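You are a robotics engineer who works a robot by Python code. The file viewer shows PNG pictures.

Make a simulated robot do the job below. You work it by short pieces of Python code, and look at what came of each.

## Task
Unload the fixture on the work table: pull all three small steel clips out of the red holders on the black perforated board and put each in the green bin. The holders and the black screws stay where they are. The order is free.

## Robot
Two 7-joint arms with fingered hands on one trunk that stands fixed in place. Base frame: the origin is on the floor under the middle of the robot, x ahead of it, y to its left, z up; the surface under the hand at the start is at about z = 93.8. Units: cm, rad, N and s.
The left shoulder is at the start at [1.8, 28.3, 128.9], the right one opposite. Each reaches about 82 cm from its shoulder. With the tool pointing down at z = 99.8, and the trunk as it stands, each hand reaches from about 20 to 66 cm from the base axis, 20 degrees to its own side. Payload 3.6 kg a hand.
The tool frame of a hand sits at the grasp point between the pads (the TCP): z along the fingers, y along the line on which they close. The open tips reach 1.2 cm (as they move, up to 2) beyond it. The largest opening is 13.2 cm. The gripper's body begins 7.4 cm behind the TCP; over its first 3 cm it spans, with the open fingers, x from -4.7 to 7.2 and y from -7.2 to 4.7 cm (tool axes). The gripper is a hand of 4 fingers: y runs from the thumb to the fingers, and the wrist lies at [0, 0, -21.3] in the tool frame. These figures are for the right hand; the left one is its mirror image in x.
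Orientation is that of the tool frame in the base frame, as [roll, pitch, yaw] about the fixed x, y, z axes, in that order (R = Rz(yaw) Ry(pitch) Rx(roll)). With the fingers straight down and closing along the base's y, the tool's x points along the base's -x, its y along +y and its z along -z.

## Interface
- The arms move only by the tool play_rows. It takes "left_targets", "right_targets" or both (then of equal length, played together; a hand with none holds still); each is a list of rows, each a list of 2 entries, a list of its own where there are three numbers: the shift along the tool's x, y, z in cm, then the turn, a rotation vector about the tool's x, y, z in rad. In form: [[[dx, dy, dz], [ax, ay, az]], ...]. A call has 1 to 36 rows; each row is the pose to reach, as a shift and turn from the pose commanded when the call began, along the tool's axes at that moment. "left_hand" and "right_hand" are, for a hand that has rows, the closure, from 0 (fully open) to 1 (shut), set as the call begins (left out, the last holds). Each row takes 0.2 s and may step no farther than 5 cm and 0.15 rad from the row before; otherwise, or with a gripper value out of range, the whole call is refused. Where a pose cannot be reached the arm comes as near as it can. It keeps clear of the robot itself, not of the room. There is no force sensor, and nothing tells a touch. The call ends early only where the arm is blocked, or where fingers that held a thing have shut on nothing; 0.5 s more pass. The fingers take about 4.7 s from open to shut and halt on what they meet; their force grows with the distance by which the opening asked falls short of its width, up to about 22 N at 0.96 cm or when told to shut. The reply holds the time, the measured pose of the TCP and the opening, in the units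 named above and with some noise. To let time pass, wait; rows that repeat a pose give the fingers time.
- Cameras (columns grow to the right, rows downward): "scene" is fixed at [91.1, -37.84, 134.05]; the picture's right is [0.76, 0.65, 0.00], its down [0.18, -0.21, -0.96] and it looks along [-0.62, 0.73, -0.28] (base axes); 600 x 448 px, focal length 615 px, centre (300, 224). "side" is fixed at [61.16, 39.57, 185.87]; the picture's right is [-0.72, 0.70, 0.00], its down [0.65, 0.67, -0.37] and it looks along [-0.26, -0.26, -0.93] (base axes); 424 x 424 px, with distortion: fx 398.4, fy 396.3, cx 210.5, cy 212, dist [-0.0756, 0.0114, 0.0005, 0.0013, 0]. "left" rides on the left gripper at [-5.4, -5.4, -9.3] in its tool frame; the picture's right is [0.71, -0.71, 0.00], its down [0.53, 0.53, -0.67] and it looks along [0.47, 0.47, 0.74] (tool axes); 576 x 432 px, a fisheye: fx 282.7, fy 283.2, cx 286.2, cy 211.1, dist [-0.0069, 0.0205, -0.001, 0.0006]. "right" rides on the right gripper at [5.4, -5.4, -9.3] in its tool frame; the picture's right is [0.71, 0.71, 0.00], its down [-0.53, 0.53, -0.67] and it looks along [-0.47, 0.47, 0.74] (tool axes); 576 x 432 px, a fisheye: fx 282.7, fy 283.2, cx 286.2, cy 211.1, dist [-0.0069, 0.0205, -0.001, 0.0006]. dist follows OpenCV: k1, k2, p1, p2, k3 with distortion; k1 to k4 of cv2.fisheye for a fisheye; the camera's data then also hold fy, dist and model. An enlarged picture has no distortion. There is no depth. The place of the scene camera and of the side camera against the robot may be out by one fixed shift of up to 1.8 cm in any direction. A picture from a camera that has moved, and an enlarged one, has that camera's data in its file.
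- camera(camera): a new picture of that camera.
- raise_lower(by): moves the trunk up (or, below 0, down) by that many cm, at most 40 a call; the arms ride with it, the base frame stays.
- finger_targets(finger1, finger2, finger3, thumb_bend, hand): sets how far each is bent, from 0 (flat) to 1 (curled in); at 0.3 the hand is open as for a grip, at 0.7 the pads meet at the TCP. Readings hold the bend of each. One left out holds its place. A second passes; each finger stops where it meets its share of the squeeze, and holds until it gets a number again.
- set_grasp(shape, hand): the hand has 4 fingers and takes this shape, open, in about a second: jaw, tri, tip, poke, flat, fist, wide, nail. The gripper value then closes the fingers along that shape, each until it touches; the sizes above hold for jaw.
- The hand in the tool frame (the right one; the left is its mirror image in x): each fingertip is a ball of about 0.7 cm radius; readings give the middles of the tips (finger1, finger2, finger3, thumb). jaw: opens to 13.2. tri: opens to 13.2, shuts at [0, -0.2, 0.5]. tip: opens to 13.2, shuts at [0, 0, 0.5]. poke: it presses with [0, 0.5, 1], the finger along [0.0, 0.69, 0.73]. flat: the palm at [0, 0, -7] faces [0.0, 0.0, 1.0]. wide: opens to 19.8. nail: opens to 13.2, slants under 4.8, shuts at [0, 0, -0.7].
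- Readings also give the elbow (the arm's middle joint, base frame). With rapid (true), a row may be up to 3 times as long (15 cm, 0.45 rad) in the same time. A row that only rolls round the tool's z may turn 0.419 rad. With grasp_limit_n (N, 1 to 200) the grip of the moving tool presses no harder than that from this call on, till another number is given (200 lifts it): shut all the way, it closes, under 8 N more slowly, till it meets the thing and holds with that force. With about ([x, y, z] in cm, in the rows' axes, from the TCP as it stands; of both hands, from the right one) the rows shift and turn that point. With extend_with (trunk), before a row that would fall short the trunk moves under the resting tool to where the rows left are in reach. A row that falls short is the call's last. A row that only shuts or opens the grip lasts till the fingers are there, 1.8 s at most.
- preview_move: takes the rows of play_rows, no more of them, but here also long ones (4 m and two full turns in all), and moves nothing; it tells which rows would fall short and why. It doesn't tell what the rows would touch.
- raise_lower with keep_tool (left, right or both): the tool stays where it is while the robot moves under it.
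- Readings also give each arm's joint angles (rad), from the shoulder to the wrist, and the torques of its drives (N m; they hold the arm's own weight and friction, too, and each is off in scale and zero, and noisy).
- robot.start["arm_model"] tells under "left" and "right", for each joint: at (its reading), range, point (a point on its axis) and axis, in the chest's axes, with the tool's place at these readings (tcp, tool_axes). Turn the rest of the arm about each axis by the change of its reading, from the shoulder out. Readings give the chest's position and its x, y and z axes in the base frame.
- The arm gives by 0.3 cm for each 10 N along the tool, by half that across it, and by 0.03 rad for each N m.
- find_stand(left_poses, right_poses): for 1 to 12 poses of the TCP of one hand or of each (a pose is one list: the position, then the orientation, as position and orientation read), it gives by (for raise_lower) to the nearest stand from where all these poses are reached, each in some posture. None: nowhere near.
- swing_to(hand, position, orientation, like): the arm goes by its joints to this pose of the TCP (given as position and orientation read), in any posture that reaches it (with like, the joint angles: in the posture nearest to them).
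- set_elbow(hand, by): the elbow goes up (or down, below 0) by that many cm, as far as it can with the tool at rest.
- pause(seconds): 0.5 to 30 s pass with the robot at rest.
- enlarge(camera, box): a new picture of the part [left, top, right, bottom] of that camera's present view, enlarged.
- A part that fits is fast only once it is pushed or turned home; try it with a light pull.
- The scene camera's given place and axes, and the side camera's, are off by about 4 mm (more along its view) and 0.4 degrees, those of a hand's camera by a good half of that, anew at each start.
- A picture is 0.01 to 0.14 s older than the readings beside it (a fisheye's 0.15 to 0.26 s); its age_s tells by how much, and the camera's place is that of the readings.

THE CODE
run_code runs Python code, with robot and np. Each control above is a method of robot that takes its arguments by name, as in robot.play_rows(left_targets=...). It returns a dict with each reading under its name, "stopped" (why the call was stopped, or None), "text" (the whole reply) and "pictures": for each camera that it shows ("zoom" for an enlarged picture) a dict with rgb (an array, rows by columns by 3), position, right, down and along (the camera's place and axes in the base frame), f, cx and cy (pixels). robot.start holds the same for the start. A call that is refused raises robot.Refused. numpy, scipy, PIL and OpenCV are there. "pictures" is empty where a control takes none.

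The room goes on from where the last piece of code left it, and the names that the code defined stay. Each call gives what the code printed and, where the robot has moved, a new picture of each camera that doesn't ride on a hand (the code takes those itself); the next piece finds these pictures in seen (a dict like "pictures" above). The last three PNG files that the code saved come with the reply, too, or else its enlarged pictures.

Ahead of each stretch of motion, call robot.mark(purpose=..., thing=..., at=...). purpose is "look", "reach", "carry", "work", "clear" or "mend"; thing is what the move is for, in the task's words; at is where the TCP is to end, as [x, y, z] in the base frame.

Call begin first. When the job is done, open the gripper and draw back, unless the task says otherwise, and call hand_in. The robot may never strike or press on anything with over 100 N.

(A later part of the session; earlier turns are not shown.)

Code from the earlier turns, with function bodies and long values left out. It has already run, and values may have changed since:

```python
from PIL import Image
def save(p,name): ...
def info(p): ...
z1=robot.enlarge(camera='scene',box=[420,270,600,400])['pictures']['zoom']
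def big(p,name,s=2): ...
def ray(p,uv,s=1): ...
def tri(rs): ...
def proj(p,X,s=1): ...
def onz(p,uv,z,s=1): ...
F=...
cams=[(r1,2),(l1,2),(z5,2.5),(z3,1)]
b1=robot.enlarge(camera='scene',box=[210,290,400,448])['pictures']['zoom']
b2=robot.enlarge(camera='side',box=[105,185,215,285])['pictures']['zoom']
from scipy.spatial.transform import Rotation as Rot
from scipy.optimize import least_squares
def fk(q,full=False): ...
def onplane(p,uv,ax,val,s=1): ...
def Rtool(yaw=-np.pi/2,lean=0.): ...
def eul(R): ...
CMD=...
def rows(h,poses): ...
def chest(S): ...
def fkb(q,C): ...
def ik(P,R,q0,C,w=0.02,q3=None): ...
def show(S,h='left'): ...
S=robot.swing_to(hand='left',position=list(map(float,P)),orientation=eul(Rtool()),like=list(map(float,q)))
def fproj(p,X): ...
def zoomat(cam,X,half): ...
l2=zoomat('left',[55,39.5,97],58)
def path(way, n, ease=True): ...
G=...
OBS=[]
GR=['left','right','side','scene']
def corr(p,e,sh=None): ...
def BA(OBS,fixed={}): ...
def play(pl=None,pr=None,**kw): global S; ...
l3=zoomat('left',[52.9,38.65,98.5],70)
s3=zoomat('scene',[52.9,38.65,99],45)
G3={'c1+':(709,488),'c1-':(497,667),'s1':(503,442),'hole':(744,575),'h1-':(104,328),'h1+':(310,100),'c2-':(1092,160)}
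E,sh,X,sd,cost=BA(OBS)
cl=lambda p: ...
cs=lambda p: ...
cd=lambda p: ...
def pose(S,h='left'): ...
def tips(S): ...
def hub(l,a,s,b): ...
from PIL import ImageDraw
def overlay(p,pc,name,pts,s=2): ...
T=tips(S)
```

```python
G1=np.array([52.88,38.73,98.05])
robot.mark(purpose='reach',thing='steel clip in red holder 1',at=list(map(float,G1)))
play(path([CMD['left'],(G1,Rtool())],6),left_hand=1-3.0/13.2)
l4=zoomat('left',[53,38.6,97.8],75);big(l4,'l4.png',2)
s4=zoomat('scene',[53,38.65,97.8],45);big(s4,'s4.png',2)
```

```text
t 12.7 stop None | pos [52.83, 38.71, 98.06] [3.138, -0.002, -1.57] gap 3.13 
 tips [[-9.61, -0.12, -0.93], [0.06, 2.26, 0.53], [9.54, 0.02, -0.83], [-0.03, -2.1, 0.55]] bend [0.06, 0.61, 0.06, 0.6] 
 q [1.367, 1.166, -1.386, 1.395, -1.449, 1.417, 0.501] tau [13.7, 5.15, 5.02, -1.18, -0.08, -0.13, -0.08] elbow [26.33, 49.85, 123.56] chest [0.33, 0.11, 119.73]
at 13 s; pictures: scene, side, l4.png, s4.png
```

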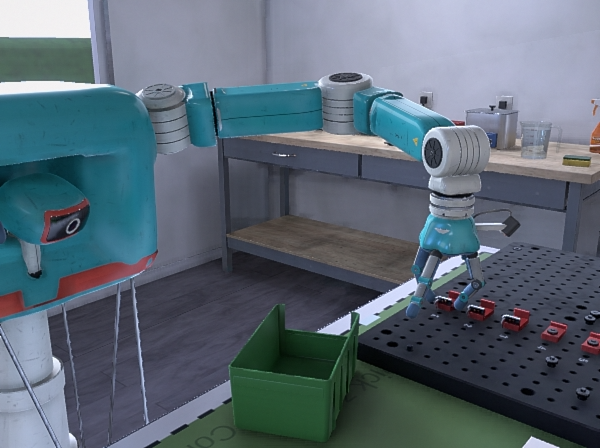

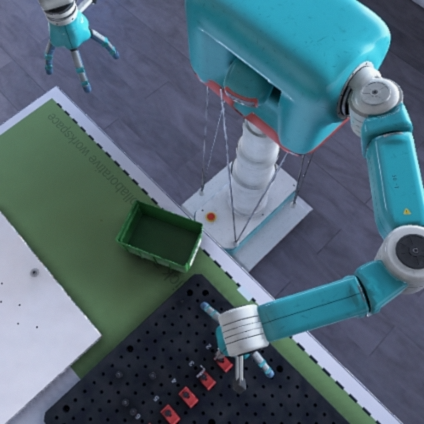

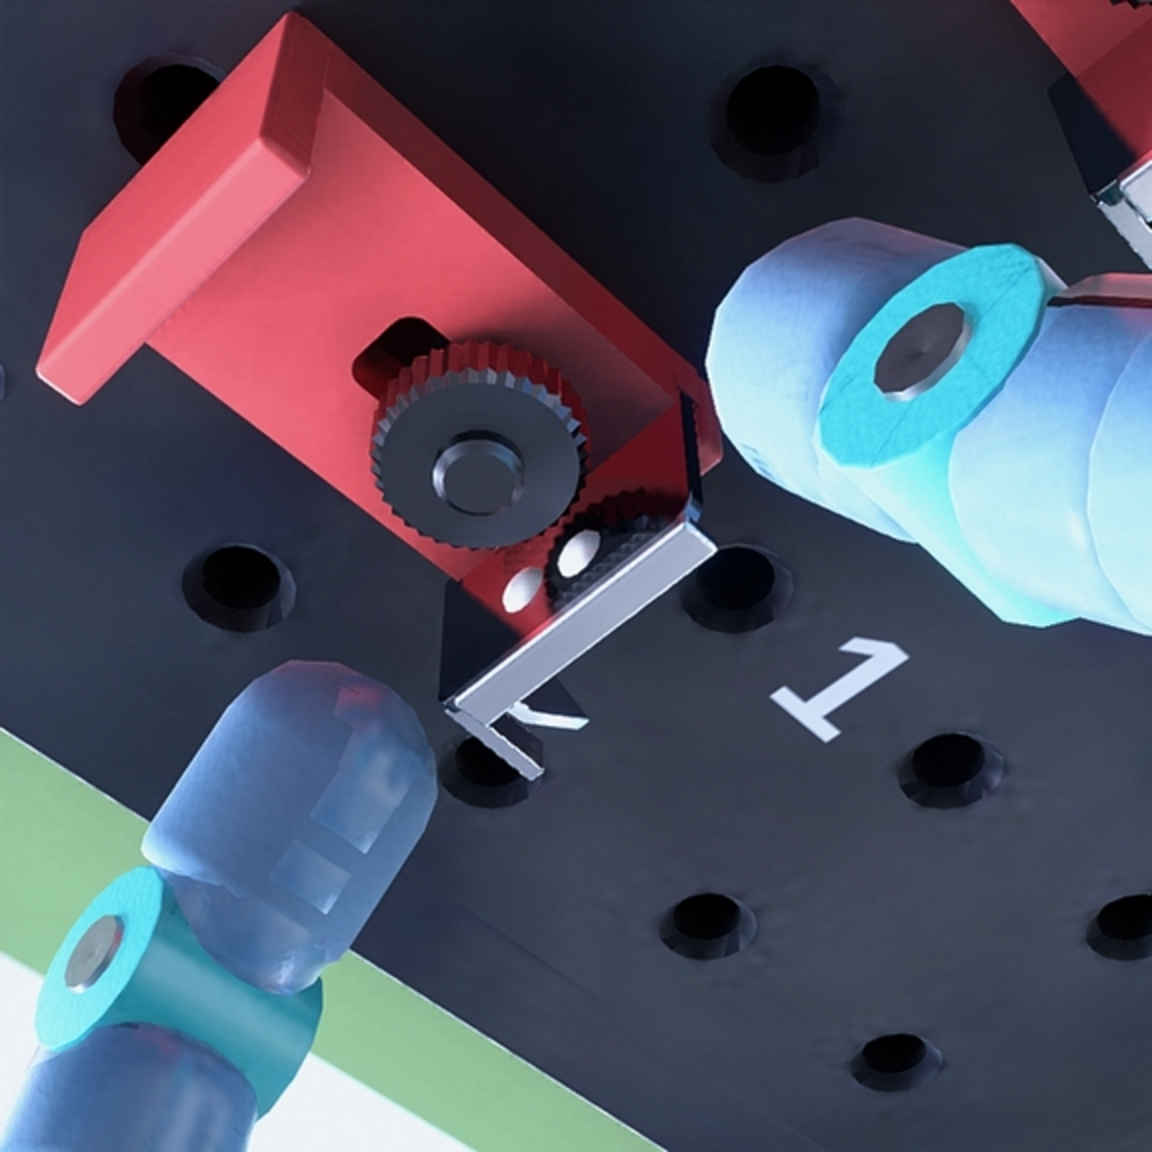

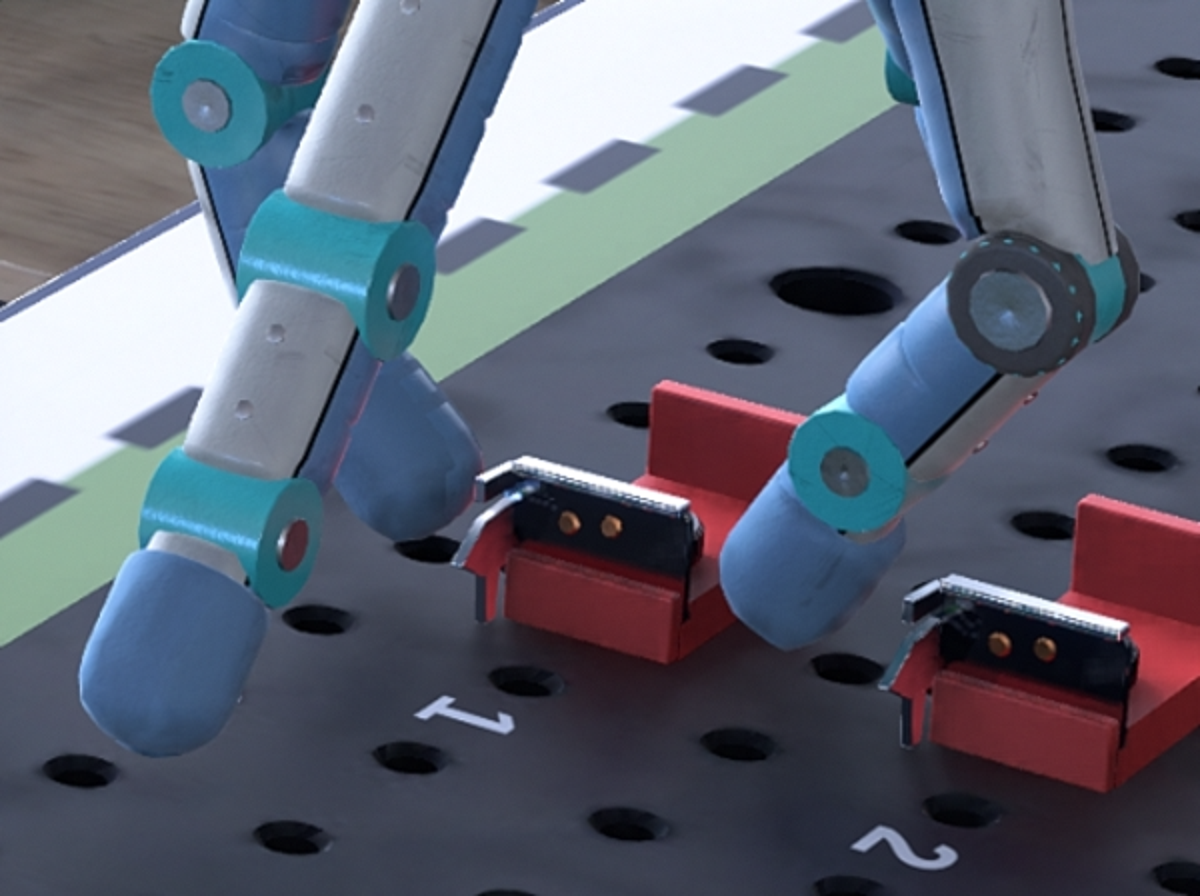

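```python
def T2(l,a,s,b): return tri([ray(cl(l),a,2),ray(cs(s),b,2)])
print('thumb',T2(l4,(845,355),s4,(790,578)),'f2',T2(l4,(325,768),s4,(412,476)))
print('c1+',T2(l4,(702,533),s4,(685,503)),'c1-',T2(l4,(470,713),s4,(520,460)))
print('hub',hub(l4,(919,351),s4,(843,471)),hub(l4,(96,951),s4,(205,104)))
```

```text
thumb (array([55.33, 38.67, 97.22]), [0.01, 0.01]) f2 (array([50.77, 38.65, 97.19]), [0.04, 0.04])
c1+ (array([54.11, 38.61, 97.76]), [0.03, 0.03]) c1- (array([52.13, 38.59, 97.74]), [0.01, 0.01])
hub [56.11 38.71 98.87  0.64] [-17045561.63  11229104.23 -13521425.33 -19913946.33]
at 13 s; pictures: none, as the robot has not moved
```

```python
play([(G1,Rtool())],left_hand=1.0,grasp_limit_n=12)
print(S['text'][:400])
l5=zoomat('left',[53,38.6,97.8],75);big(l5,'l5.png',1.5)
s5=zoomat('scene',[53,38.65,97.8],45);big(s5,'s5.png',1.5)
```

```text
t 14.2 stop None | pos [52.83, 38.71, 98.07] [3.138, -0.002, -1.571] gap 1.93 
 tips [[-8.76, 0.05, -0.26], [0.08, 1.52, 0.51], [8.74, -0.03, -0.21], [-0.07, -1.45, 0.57]] bend [0.15, 0.65, 0.15, 0.64] 
 q [1.367, 1.166, -1.386, 1.395, -1.449, 1.417, 0.501] tau [13.89, 5.61, 5.15, -0.96, -0.03, -0.02, 0.0] elbow [26.33, 49.85, 123.56] chest [0.34, 0.12, 119.73]
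t: 14.2
left_position: [52.83, 38.71, 98.07]
left_orientation: [3.138, -0.002, -1.571]
left_finger_gap: 1.93
left_shape: tip
left_bend: [0.15, 0.65, 0.15, 0.64]
left_fingertips: [[-8.76, 0.05, -0.26], [0.08, 1.52, 0.51], [8.74, -0.03, -0.21], [-0.07, -1.45, 0.57]]
left_joint angles: [1.367, 1.166, -1.386, 1.395, -1.449, 1.417, 0.501]
left_joint torques: [13.89, 5.61, 5.15, -0.96, -0.03, -0.02, 0.0
at 14 s; pictures: scene, side, l5.png, s5.png
```

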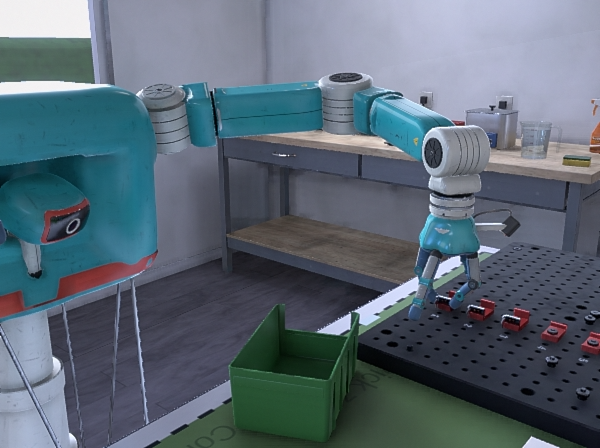

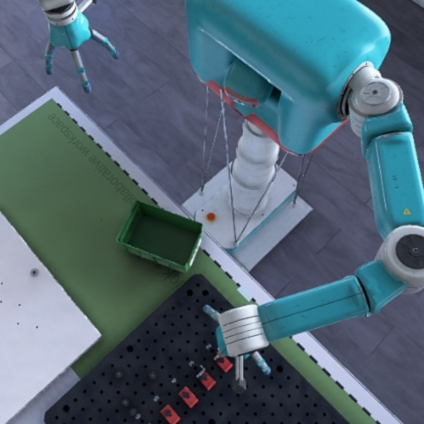

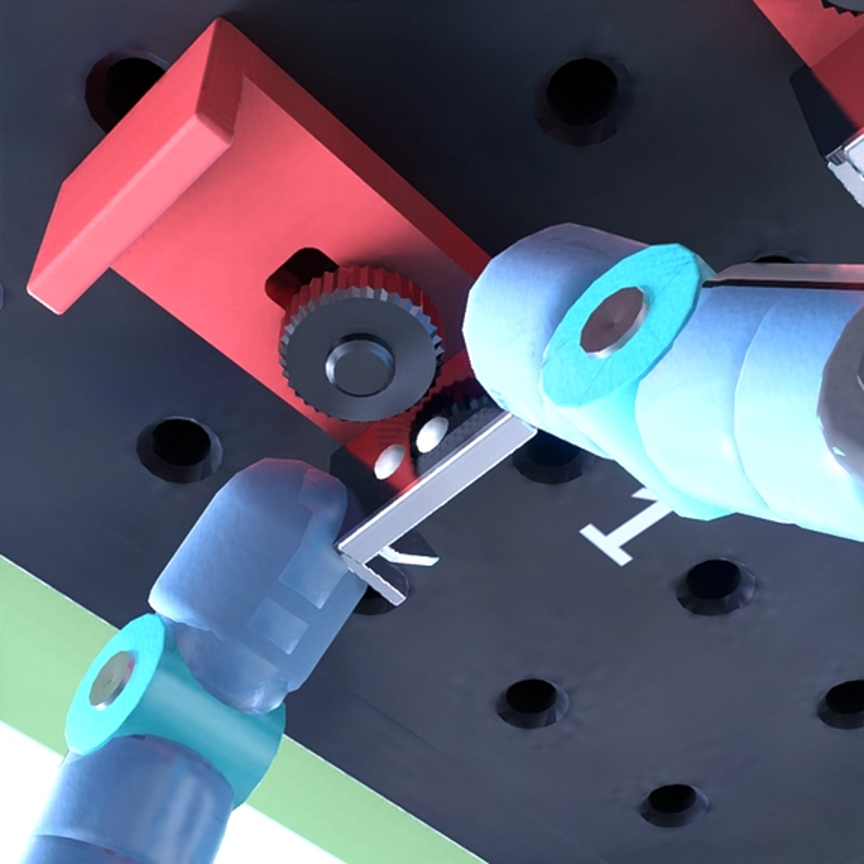

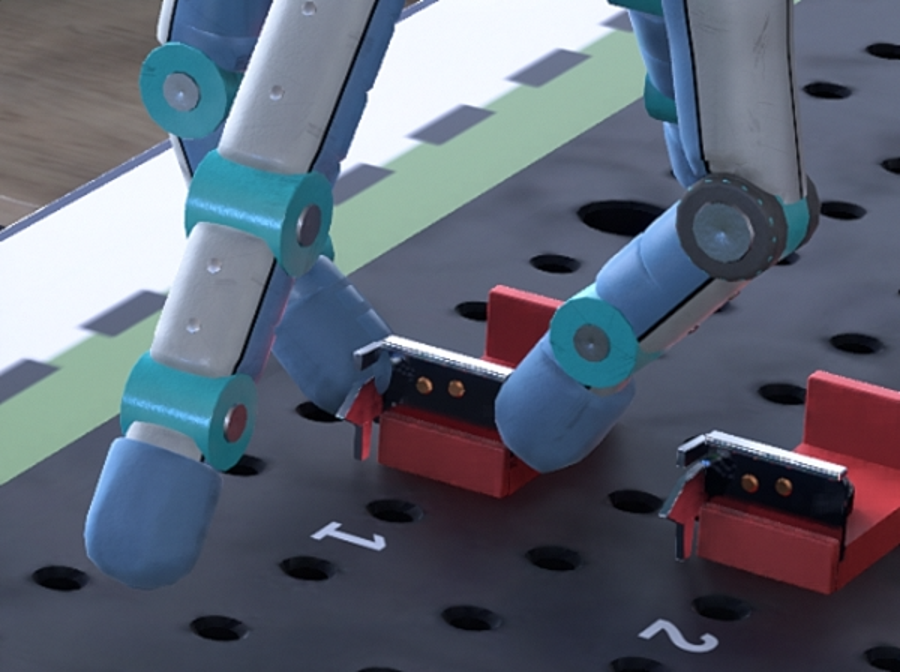

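```python
robot.mark(purpose='work',thing='steel clip: pull it out of red holder 1',at=list(map(float,G1+[0,0,2.5])))
play([(G1+[0,0,dz],Rtool()) for dz in (0.15,0.4,0.7,1.1,1.7,2.5)])
l6=zoomat('left',[53,38.6,99.5],85);big(l6,'l6.png',1.5)
s6=zoomat('scene',[53,38.65,99],45);big(s6,'s6.png',1.5)
```

```text
t 15.8 stop None | pos [52.92, 38.76, 100.58] [3.138, -0.002, -1.571] gap 1.9 
 tips [[-7.51, 0.04, 0.38], [0.08, 1.52, 0.51], [8.28, 0.0, 0.13], [-0.07, -1.45, 0.57]] bend [0.28, 0.65, 0.19, 0.64] 
 q [1.405, 1.182, -1.37, 1.396, -1.429, 1.466, 0.499] tau [14.12, 5.4, 5.41, -1.22, -0.02, 0.03, -0.09] elbow [26.31, 50.24, 124.74] chest [0.33, 0.12, 119.73]
at 16 s; pictures: scene, side, l6.png, s6.png
```

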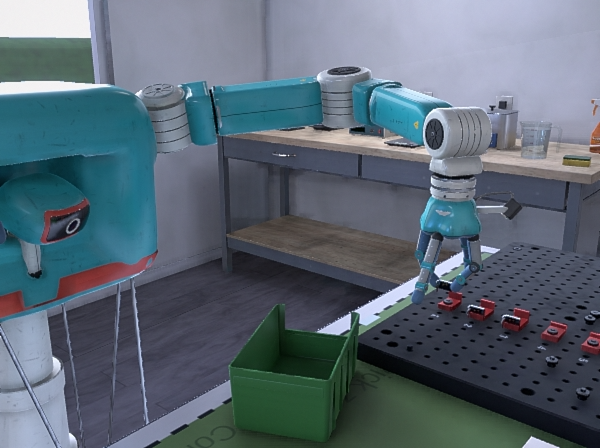

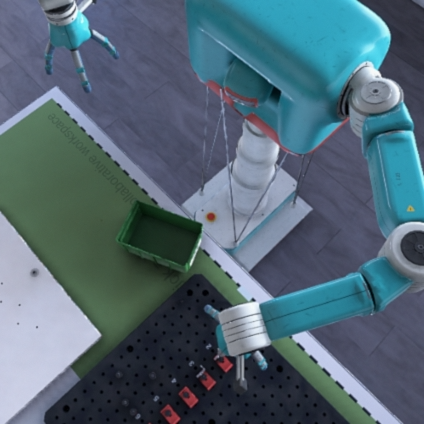

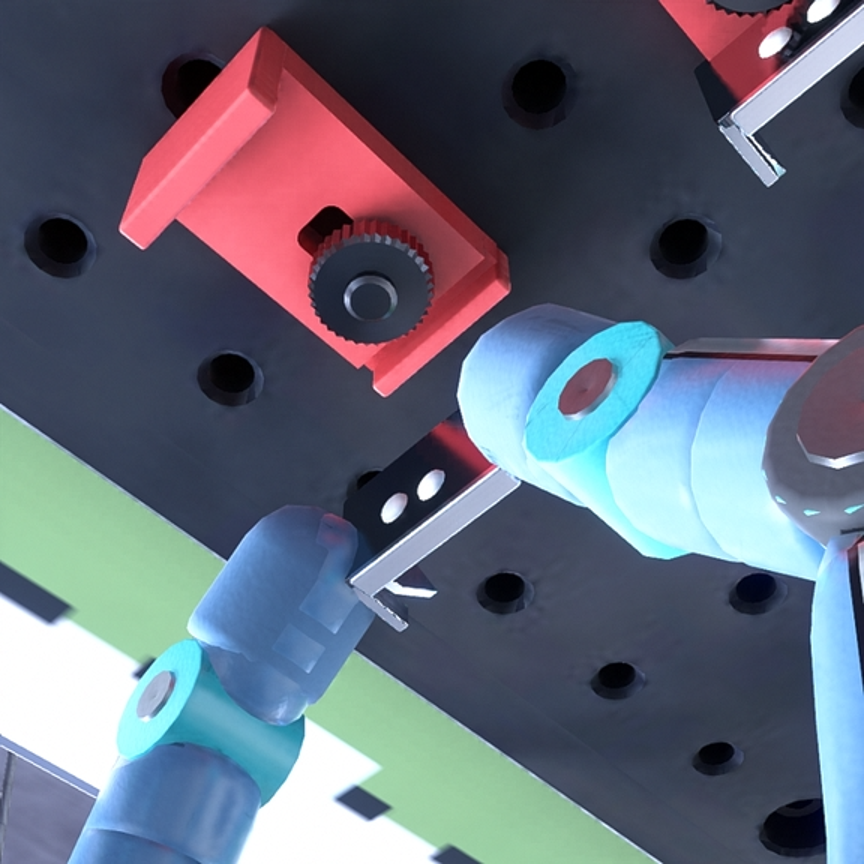

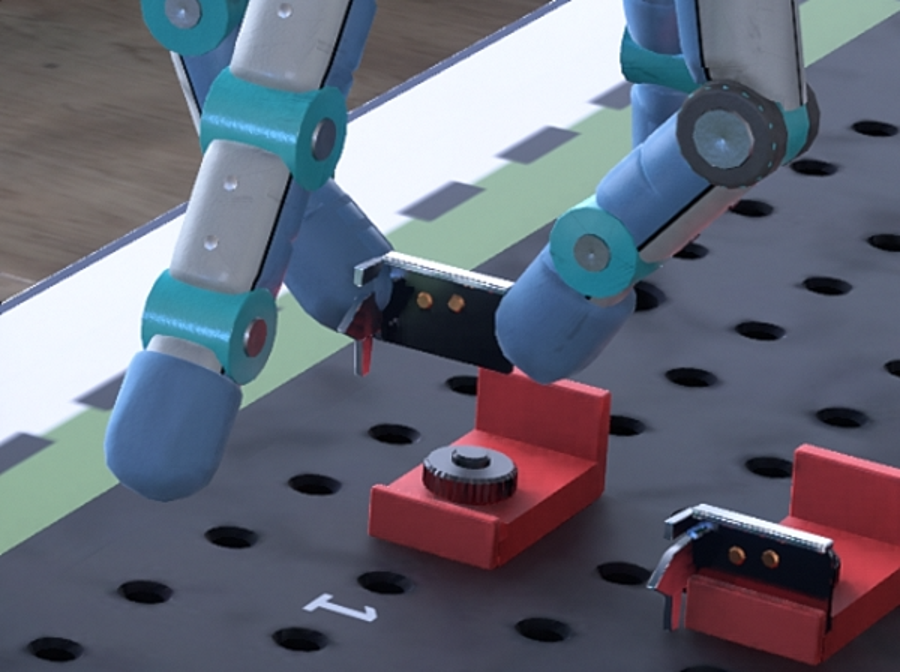

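```python
B={}
for n,a,b in [('A',(130,324),(243,153)),('B',(558,384),(90,463)),('C',(680,100),(628,672)),('D',(330,62),(753,337)),('lowD',(367,166),(738,405)),('postC',(646,94),(629,638)),('postD',(365,61),(745,368))]:
    x,e=tri([ray(cs(b1),a,1.5),ray(cd(b2),b,2)]);B[n]=x;print(n,x,e)
BC=(B['A']+B['B']+B['C']+B['D'])/4;U=(B['C']+B['D']-B['A']-B['B']);U[2]=0;U/=np.linalg.norm(U);V=np.array([U[1],-U[0],0])
print(BC,U,V,np.degrees(np.arctan2(U[1],U[0])))
for n in B: print(n,np.array([(B[n]-BC)@U,(B[n]-BC)@V,B[n][2]]))
x=onz(cd(b2),(190,345),BC[2]-1,2);print('ledge',(x-BC)@U)
for uv in [(450,226),(350,568)]: x=onz(cd(b2),uv,BC[2],2);print('inner wall',(x-BC)@V)
print('thumb knuckle',onplane(cs(s4),(1010,308),1,38.67-0.95,2)-[53.05,0,97.2],'f2 distal hub',onplane(cs(s4),(205,104),1,38.67-0.75,2)-[53.05,0,97.2])
print('table',onplane(cs(b1),(540,646),1,B['B'][1]+0.2,1.5))
```

```text
A [ 47.81   0.98 100.97] [0.01, 0.01]
B [ 57.43   5.46 101.  ] [0.13, 0.13]
C [ 50.32  20.75 100.76] [0.02, 0.02]
D [ 40.81  15.94 100.88] [0.01, 0.01]
lowD [41.9  16.32 97.63] [0.01, 0.01]
postC [ 49.62  20.07 100.97] [0.02, 0.02]
postD [ 41.69  16.52 100.98] [0.01, 0.01]
[ 49.09  10.78 100.91] [-0.42  0.91  0.  ] [0.91 0.42 0.  ] 115.019559705392
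A [ -8.34  -5.31 100.97]
B [ -8.35   5.31 101.  ]
C [  8.51   5.33 100.76]
D [  8.18  -5.33 100.88]
lowD [ 8.06 -4.17 97.63]
postC [  8.19   4.41 100.97]
postD [  8.33  -4.29 100.98]
ledge -7.570405863353514
inner wall -5.375535049436944
inner wall 5.34920576542313
thumb knuckle [ 4.89 37.72  4.11] f2 distal hub [-4.67 37.92  3.98]
table [57.    5.66 93.49]
at 16 s; pictures: none, as the robot has not moved
```

```python
OFF=np.array([-0.18,0.07,0])
RB=Rtool(np.radians(-65))
def rel(u): 
    p=BC+u*U+OFF;p[2]=99.45;return p
D1=rel(3.8)
pl=path([CMD['left'],([51.7,34,104.2],Rtool(np.radians(-85))),([47.4,19.5,104.3],RB),(D1+0.5*U+[0,0,2.6],RB),(D1,RB)],18)
print(robot.preview_move(left_targets=rows('left',pl))['text'])
robot.mark(purpose='carry',thing='steel clip to the green bin',at=list(map(float,D1)))
play(pl)
s7=zoomat('scene',D1,110);big(s7,'s7.png',1.5)
big(robot.camera(camera='left')['pictures']['left'],'l7.png',1.5)
```

```text
every row is in reach
left fingertips at the last pose, as now bent (base frame): [[44.1, 21.1, 99.0], [45.9, 13.7, 98.9], [50.8, 6.8, 99.3], [48.6, 14.9, 98.9]]
t 19.7 stop None | pos [47.33, 14.24, 99.41] [3.134, 0.0, -1.134] gap 1.9 
 tips [[-7.51, 0.04, 0.38], [0.08, 1.52, 0.51], [8.28, 0.0, 0.13], [-0.07, -1.45, 0.57]] bend [0.28, 0.65, 0.19, 0.64] 
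 q [1.545, 0.789, -1.419, 1.651, -1.471, 1.431, 1.599] tau [14.94, 4.27, 5.36, -0.89, -0.11, -0.08, -0.02] elbow [33.24, 39.29, 124.48] chest [0.42, 0.07, 119.84]
at 20 s; pictures: scene, side, s7.png, l7.png
```

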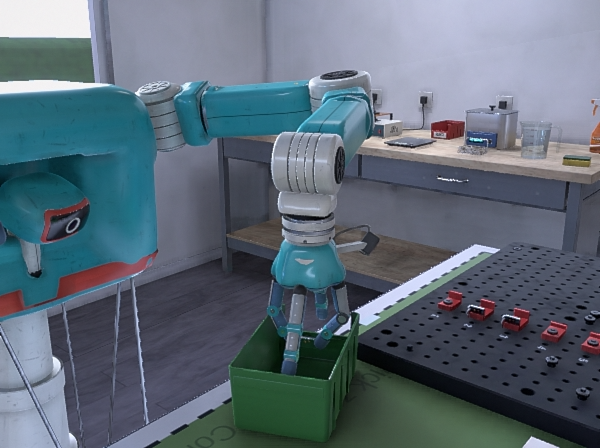

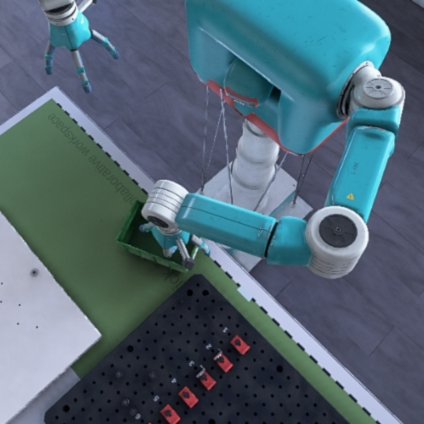

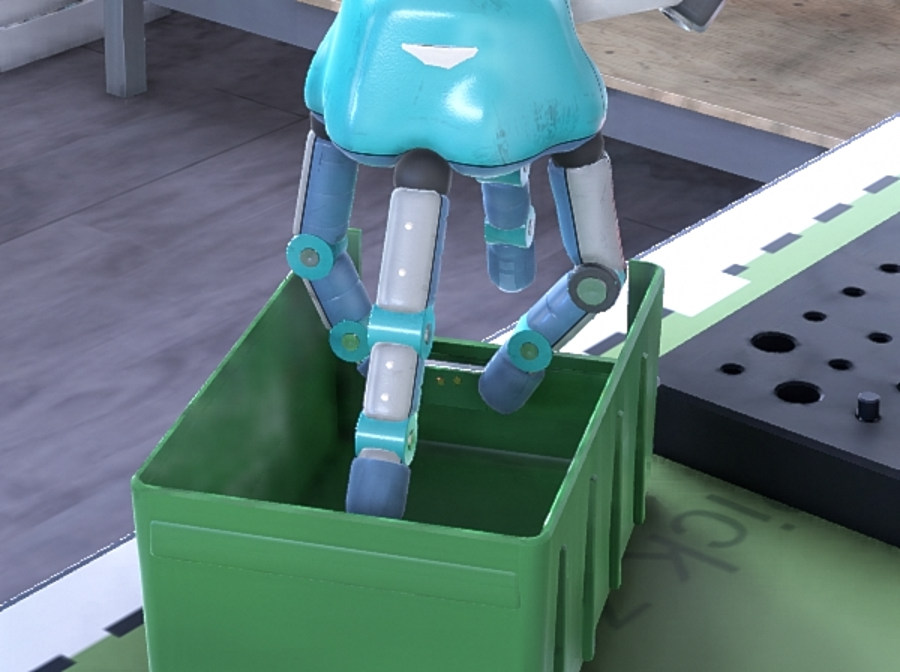

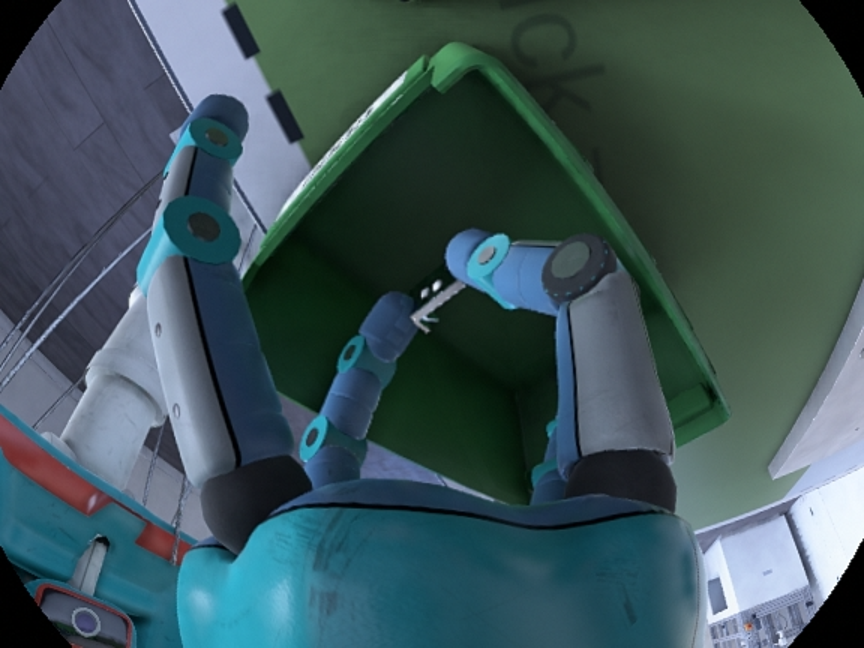

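```python
robot.mark(purpose='clear',thing='steel clip in the green bin',at=list(map(float,D1)))
play([(D1,RB)],left_hand=1-3.0/13.2)
big(robot.camera(camera='left')['pictures']['left'],'l8.png',1.5)
l9=zoomat('left',[47.5,14.2,94],70);big(l9,'l9.png',1.5)
```

```text
t 21.0 stop None | pos [47.2, 14.29, 99.35] [-3.138, 0.003, -1.133] gap 3.09 
 tips [[-9.18, 0.0, -0.61], [0.04, 2.09, 0.54], [9.18, -0.06, -0.67], [0.02, -2.16, 0.51]] bend [0.09, 0.62, 0.09, 0.6] 
 q [1.548, 0.791, -1.421, 1.658, -1.477, 1.433, 1.607] tau [15.04, 4.64, 5.28, -0.84, -0.06, -0.01, -0.05] elbow [33.45, 39.18, 124.66] chest [0.41, 0.06, 119.84]
at 21 s; pictures: scene, side, l8.png, l9.png
```

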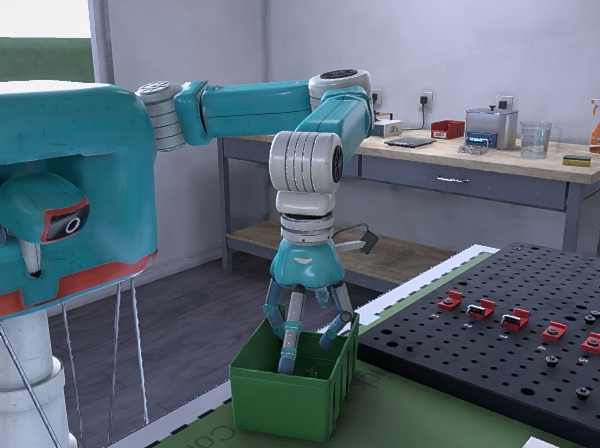

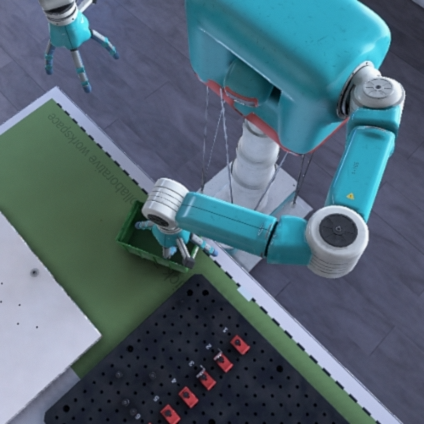

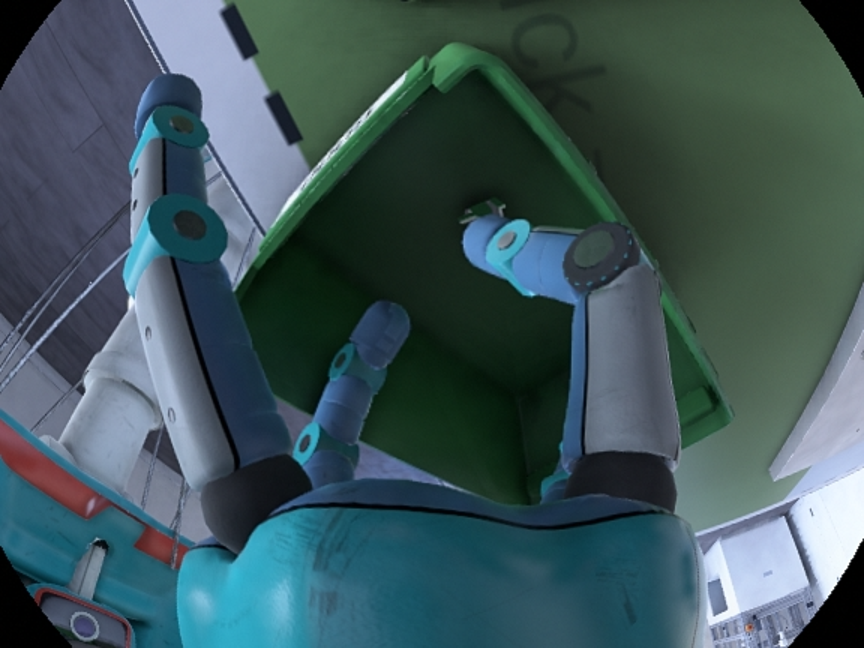

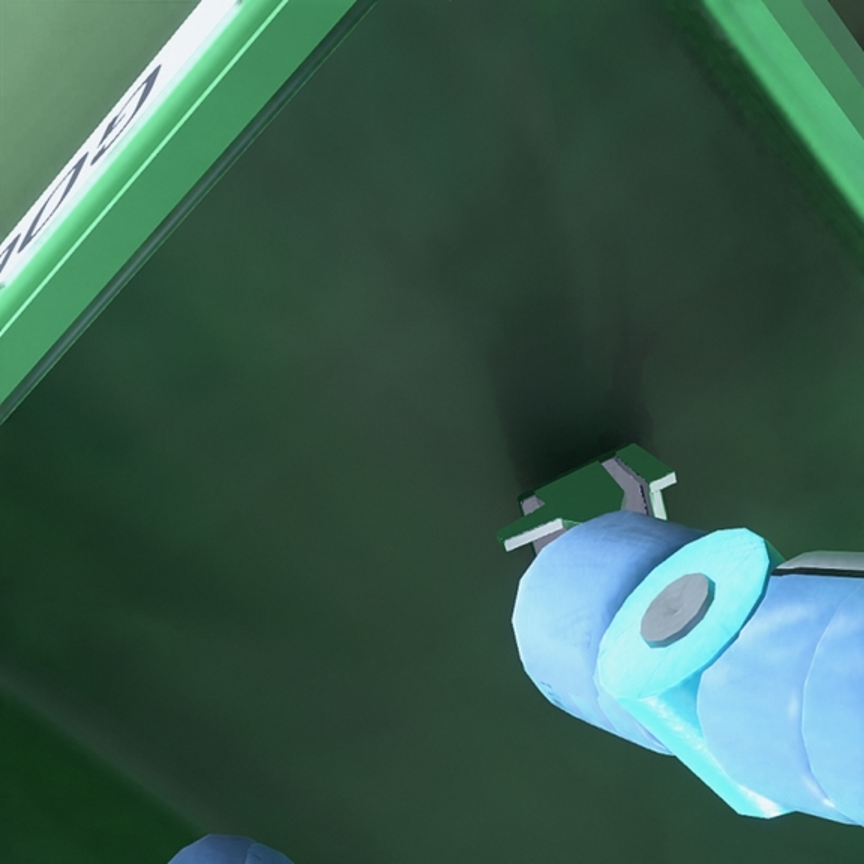

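```python
for uv in [(440,326),(566,186),(585,168),(542,436)]: print('screw',onz(cs(z1),uv,95.95))
b1n=robot.enlarge(camera='scene',box=[210,290,400,448])['pictures']['zoom']
Image.fromarray(((b1n['rgb'].astype(int)+b1['rgb'])//2).astype(np.uint8)).resize((1200,896),Image.BICUBIC).save('bb.png')
b2n=robot.enlarge(camera='side',box=[105,185,215,285])['pictures']['zoom'];big(b2n,'b2n.png',2)
```

```text
screw [70.76 32.16 95.95]
screw [70.74 47.27 95.95]
screw [70.82 49.62 95.95]
screw [75.8  27.03 95.95]
at 21 s; pictures: bb.png, b2n.png
```

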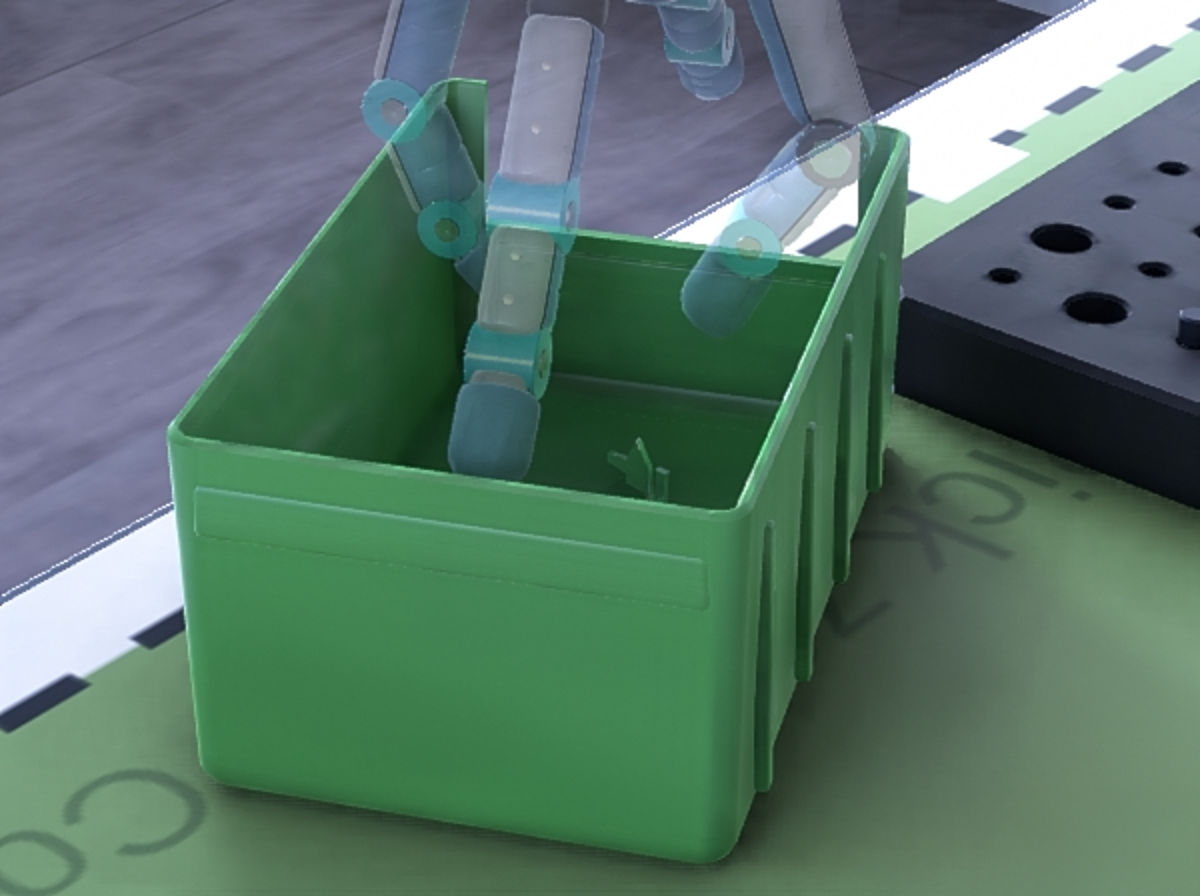

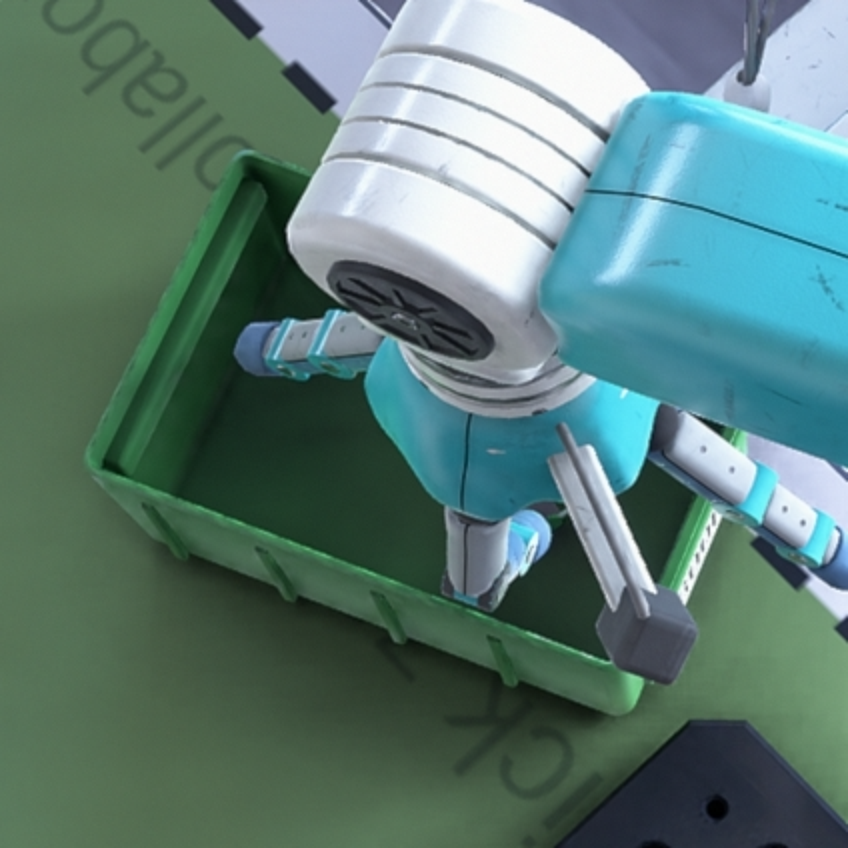

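```python
G2=np.array([57.88,38.72,98.05])
pl=path([CMD['left'],(D1+0.3*U+[0,0,2.6],RB),([47.6,19.5,104.3],RB),([56,34.5,103.6],Rtool(np.radians(-87))),(G2+[0,0,3.2],Rtool()),(G2,Rtool())],22)
print(np.array([p for p,R in pl]))
print(robot.preview_move(left_targets=rows('left',pl))['text'])
robot.mark(purpose='reach',thing='steel clip in red holder 2',at=list(map(float,G2)))
play(pl)
l4=zoomat('left',[58,38.6,97.8],75);big(l4,'l4.png',2)
s4=zoomat('scene',[58,38.65,97.8],45);big(s4,'s4.png',2)
```

```text
[[ 47.29  14.3   99.65]
 [ 47.25  14.32 100.25]
 [ 47.2   14.4  101.15]
 [ 47.18  14.58 102.08]
 [ 47.22  15.35 102.95]
 [ 47.35  17.07 103.8 ]
 [ 47.56  19.19 104.29]
 [ 47.95  21.09 104.29]
 [ 48.75  23.08 104.27]
 [ 49.9   25.16 104.21]
 [ 51.28  27.26 104.13]
 [ 52.75  29.35 104.02]
 [ 54.15  31.37 103.88]
 [ 55.35  33.28 103.72]
 [ 56.29  35.11 103.5 ]
 [ 57.2   37.14 102.79]
 [ 57.78  38.49 101.83]
 [ 57.88  38.72 100.87]
 [ 57.88  38.72  99.79]
 [ 57.88  38.72  98.86]
 [ 57.88  38.72  98.26]
 [ 57.88  38.72  98.05]]
every row is in reach
left fingertips at the last pose, as now bent (base frame): [[57.9, 47.9, 98.6], [55.8, 38.7, 97.5], [57.9, 29.5, 98.6], [60.1, 38.7, 97.5]]
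t 25.9 stop None | pos [57.86, 38.69, 98.01] [3.139, 0.001, -1.57] gap 3.11 
 tips [[-9.36, 0.0, -0.84], [0.04, 2.09, 0.54], [9.18, -0.06, -0.67], [0.02, -2.16, 0.51]] bend [0.07, 0.61, 0.09, 0.6] 
 q [1.389, 0.99, -1.365, 1.068, -1.461, 1.466, 0.353] tau [15.44, 5.43, 4.6, -1.12, -0.09, -0.04, -0.01] elbow [29.88, 45.54, 122.18] chest [0.42, 0.07, 119.84]
at 26 s; pictures: scene, side, l4.png, s4.png
```

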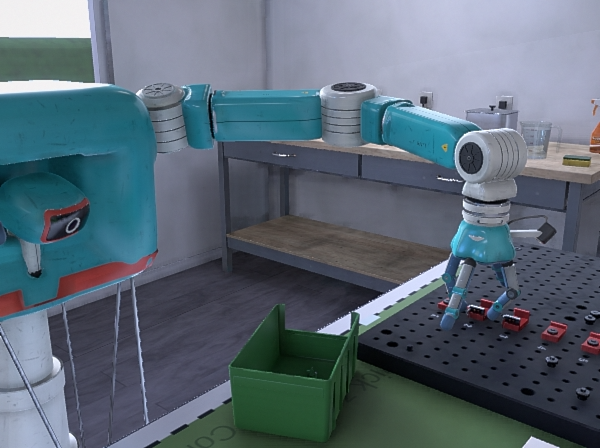

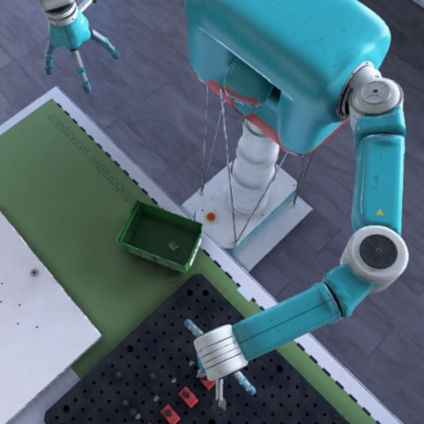

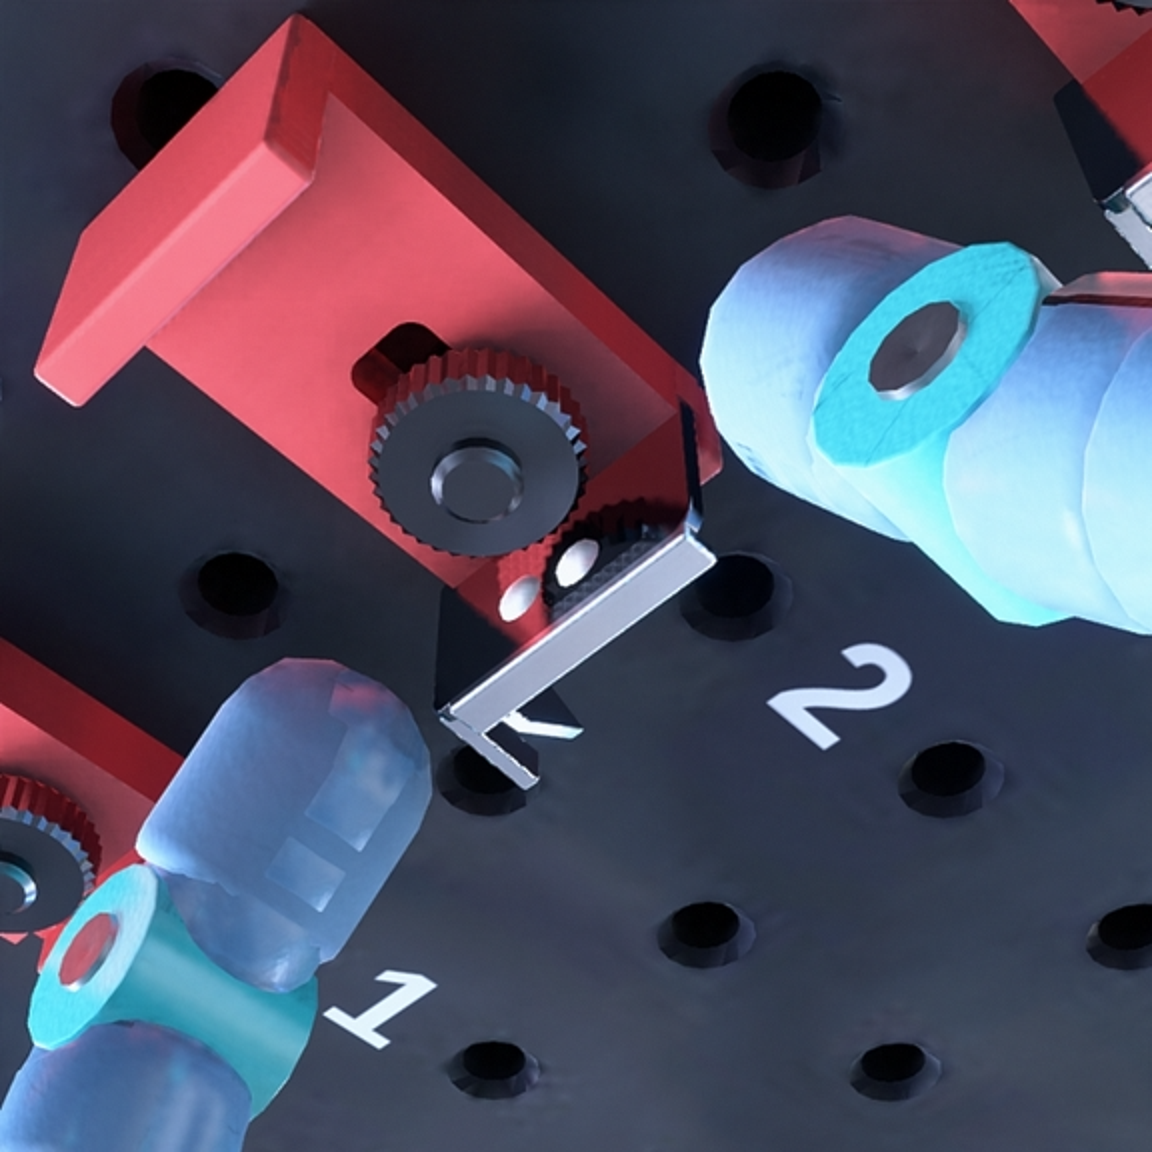

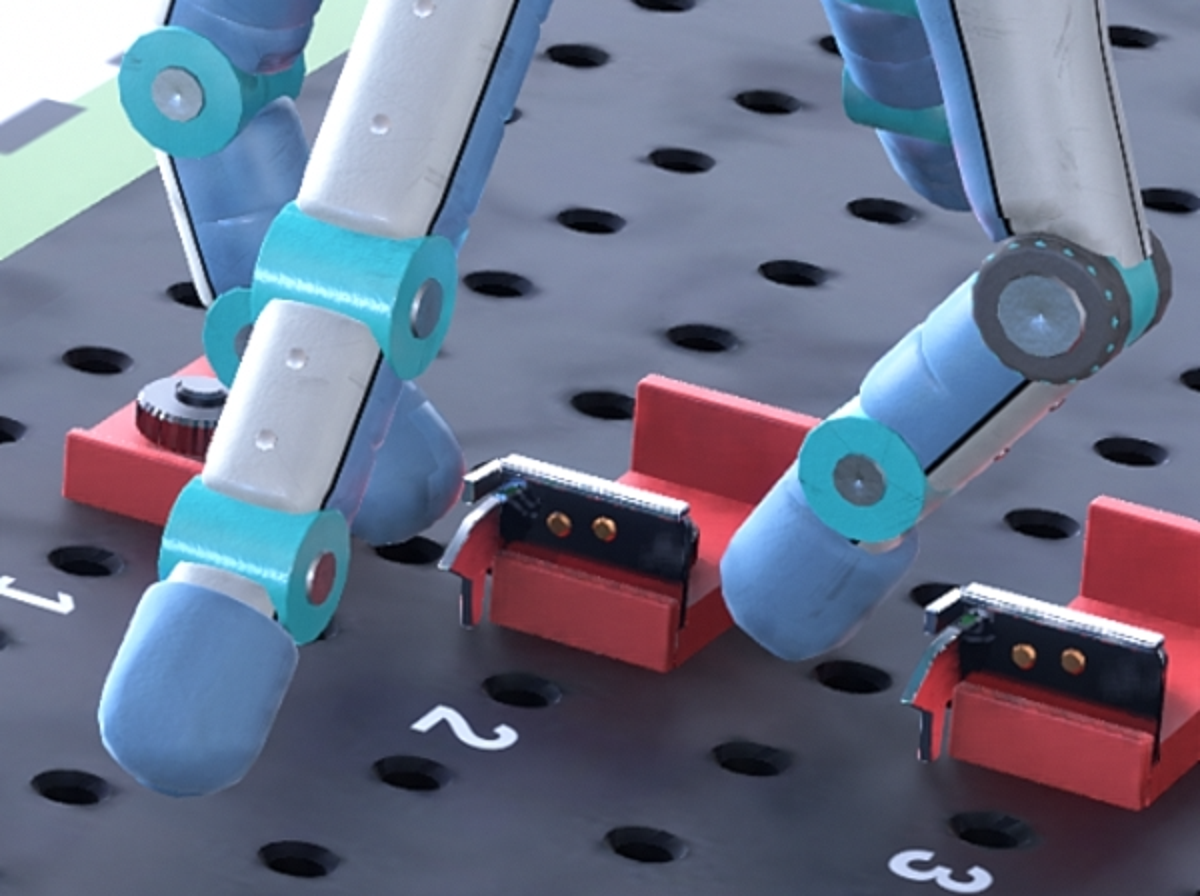

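```python
play([(G2,Rtool())],left_hand=1.0,grasp_limit_n=12)
assert 1.6<S['left_finger_gap']<2.4
robot.mark(purpose='work',thing='steel clip: pull it out of red holder 2',at=list(map(float,G2+[0,0,2.5])))
play([(G2+[0,0,dz],Rtool()) for dz in (0.15,0.4,0.7,1.1,1.7,2.5)])
s6=zoomat('scene',[58,38.65,99],45);big(s6,'s6.png',1.5)
assert 1.6<S['left_finger_gap']<2.4 and not S['stopped']
D2=rel(3.6)
pl=path([CMD['left'],([56,34,104.2],Rtool(np.radians(-85))),([47.6,19.5,104.3],RB),(D2+0.5*U+[0,0,2.6],RB),(D2,RB)],18)
robot.mark(purpose='carry',thing='steel clip to the green bin',at=list(map(float,D2)))
play(pl)
s7=zoomat('scene',D2,110);big(s7,'s7.png',1.5)
big(robot.camera(camera='left')['pictures']['left'],'l7.png',1.5)
```

```text
t 27.4 stop None | pos [57.87, 38.8, 97.98] [3.139, 0.001, -1.57] gap 2.04 
 tips [[-8.63, 0.03, -0.1], [-0.02, 1.49, 0.44], [8.43, 0.01, -0.01], [-0.06, -1.49, 0.48]] bend [0.16, 0.66, 0.17, 0.64] 
 q [1.388, 0.988, -1.365, 1.065, -1.461, 1.464, 0.349] tau [15.82, 5.37, 4.63, -0.96, -0.1, -0.03, 0.02] elbow [29.83, 45.85, 122.14] chest [0.42, 0.07, 119.84]
t 29.0 stop None | pos [57.82, 38.66, 100.64] [3.139, 0.001, -1.57] gap 2.0 
 tips [[-7.89, -0.04, 0.3], [-0.02, 1.49, 0.44], [8.22, 0.08, 0.21], [-0.06, -1.53, 0.41]] bend [0.24, 0.66, 0.19, 0.64] 
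 q [1.426, 1.004, -1.354, 1.072, -1.45, 1.51, 0.353] tau [15.94, 5.6, 4.63, -0.98, -0.05, 0.03, -0.03] elbow [29.8, 45.86, 123.71] chest [0.41, 0.07, 119.84]
t 32.9 stop None | pos [47.34, 14.13, 99.51] [3.141, -0.003, -1.136] gap 2.0 
 tips [[-7.89, -0.04, 0.3], [-0.02, 1.49, 0.44], [8.22, -0.06, 0.15], [-0.06, -1.53, 0.41]] bend [0.24, 0.66, 0.19, 0.64] 
 q [1.539, 0.787, -1.408, 1.656, -1.482, 1.436, 1.604] tau [14.72, 4.77, 5.31, -0.47, -0.12, -0.07, 0.05] elbow [33.2, 39.3, 124.49] chest [0.49, 0.02, 119.85]
at 33 s; pictures: scene, side, s6.png, s7.png, l7.png
```

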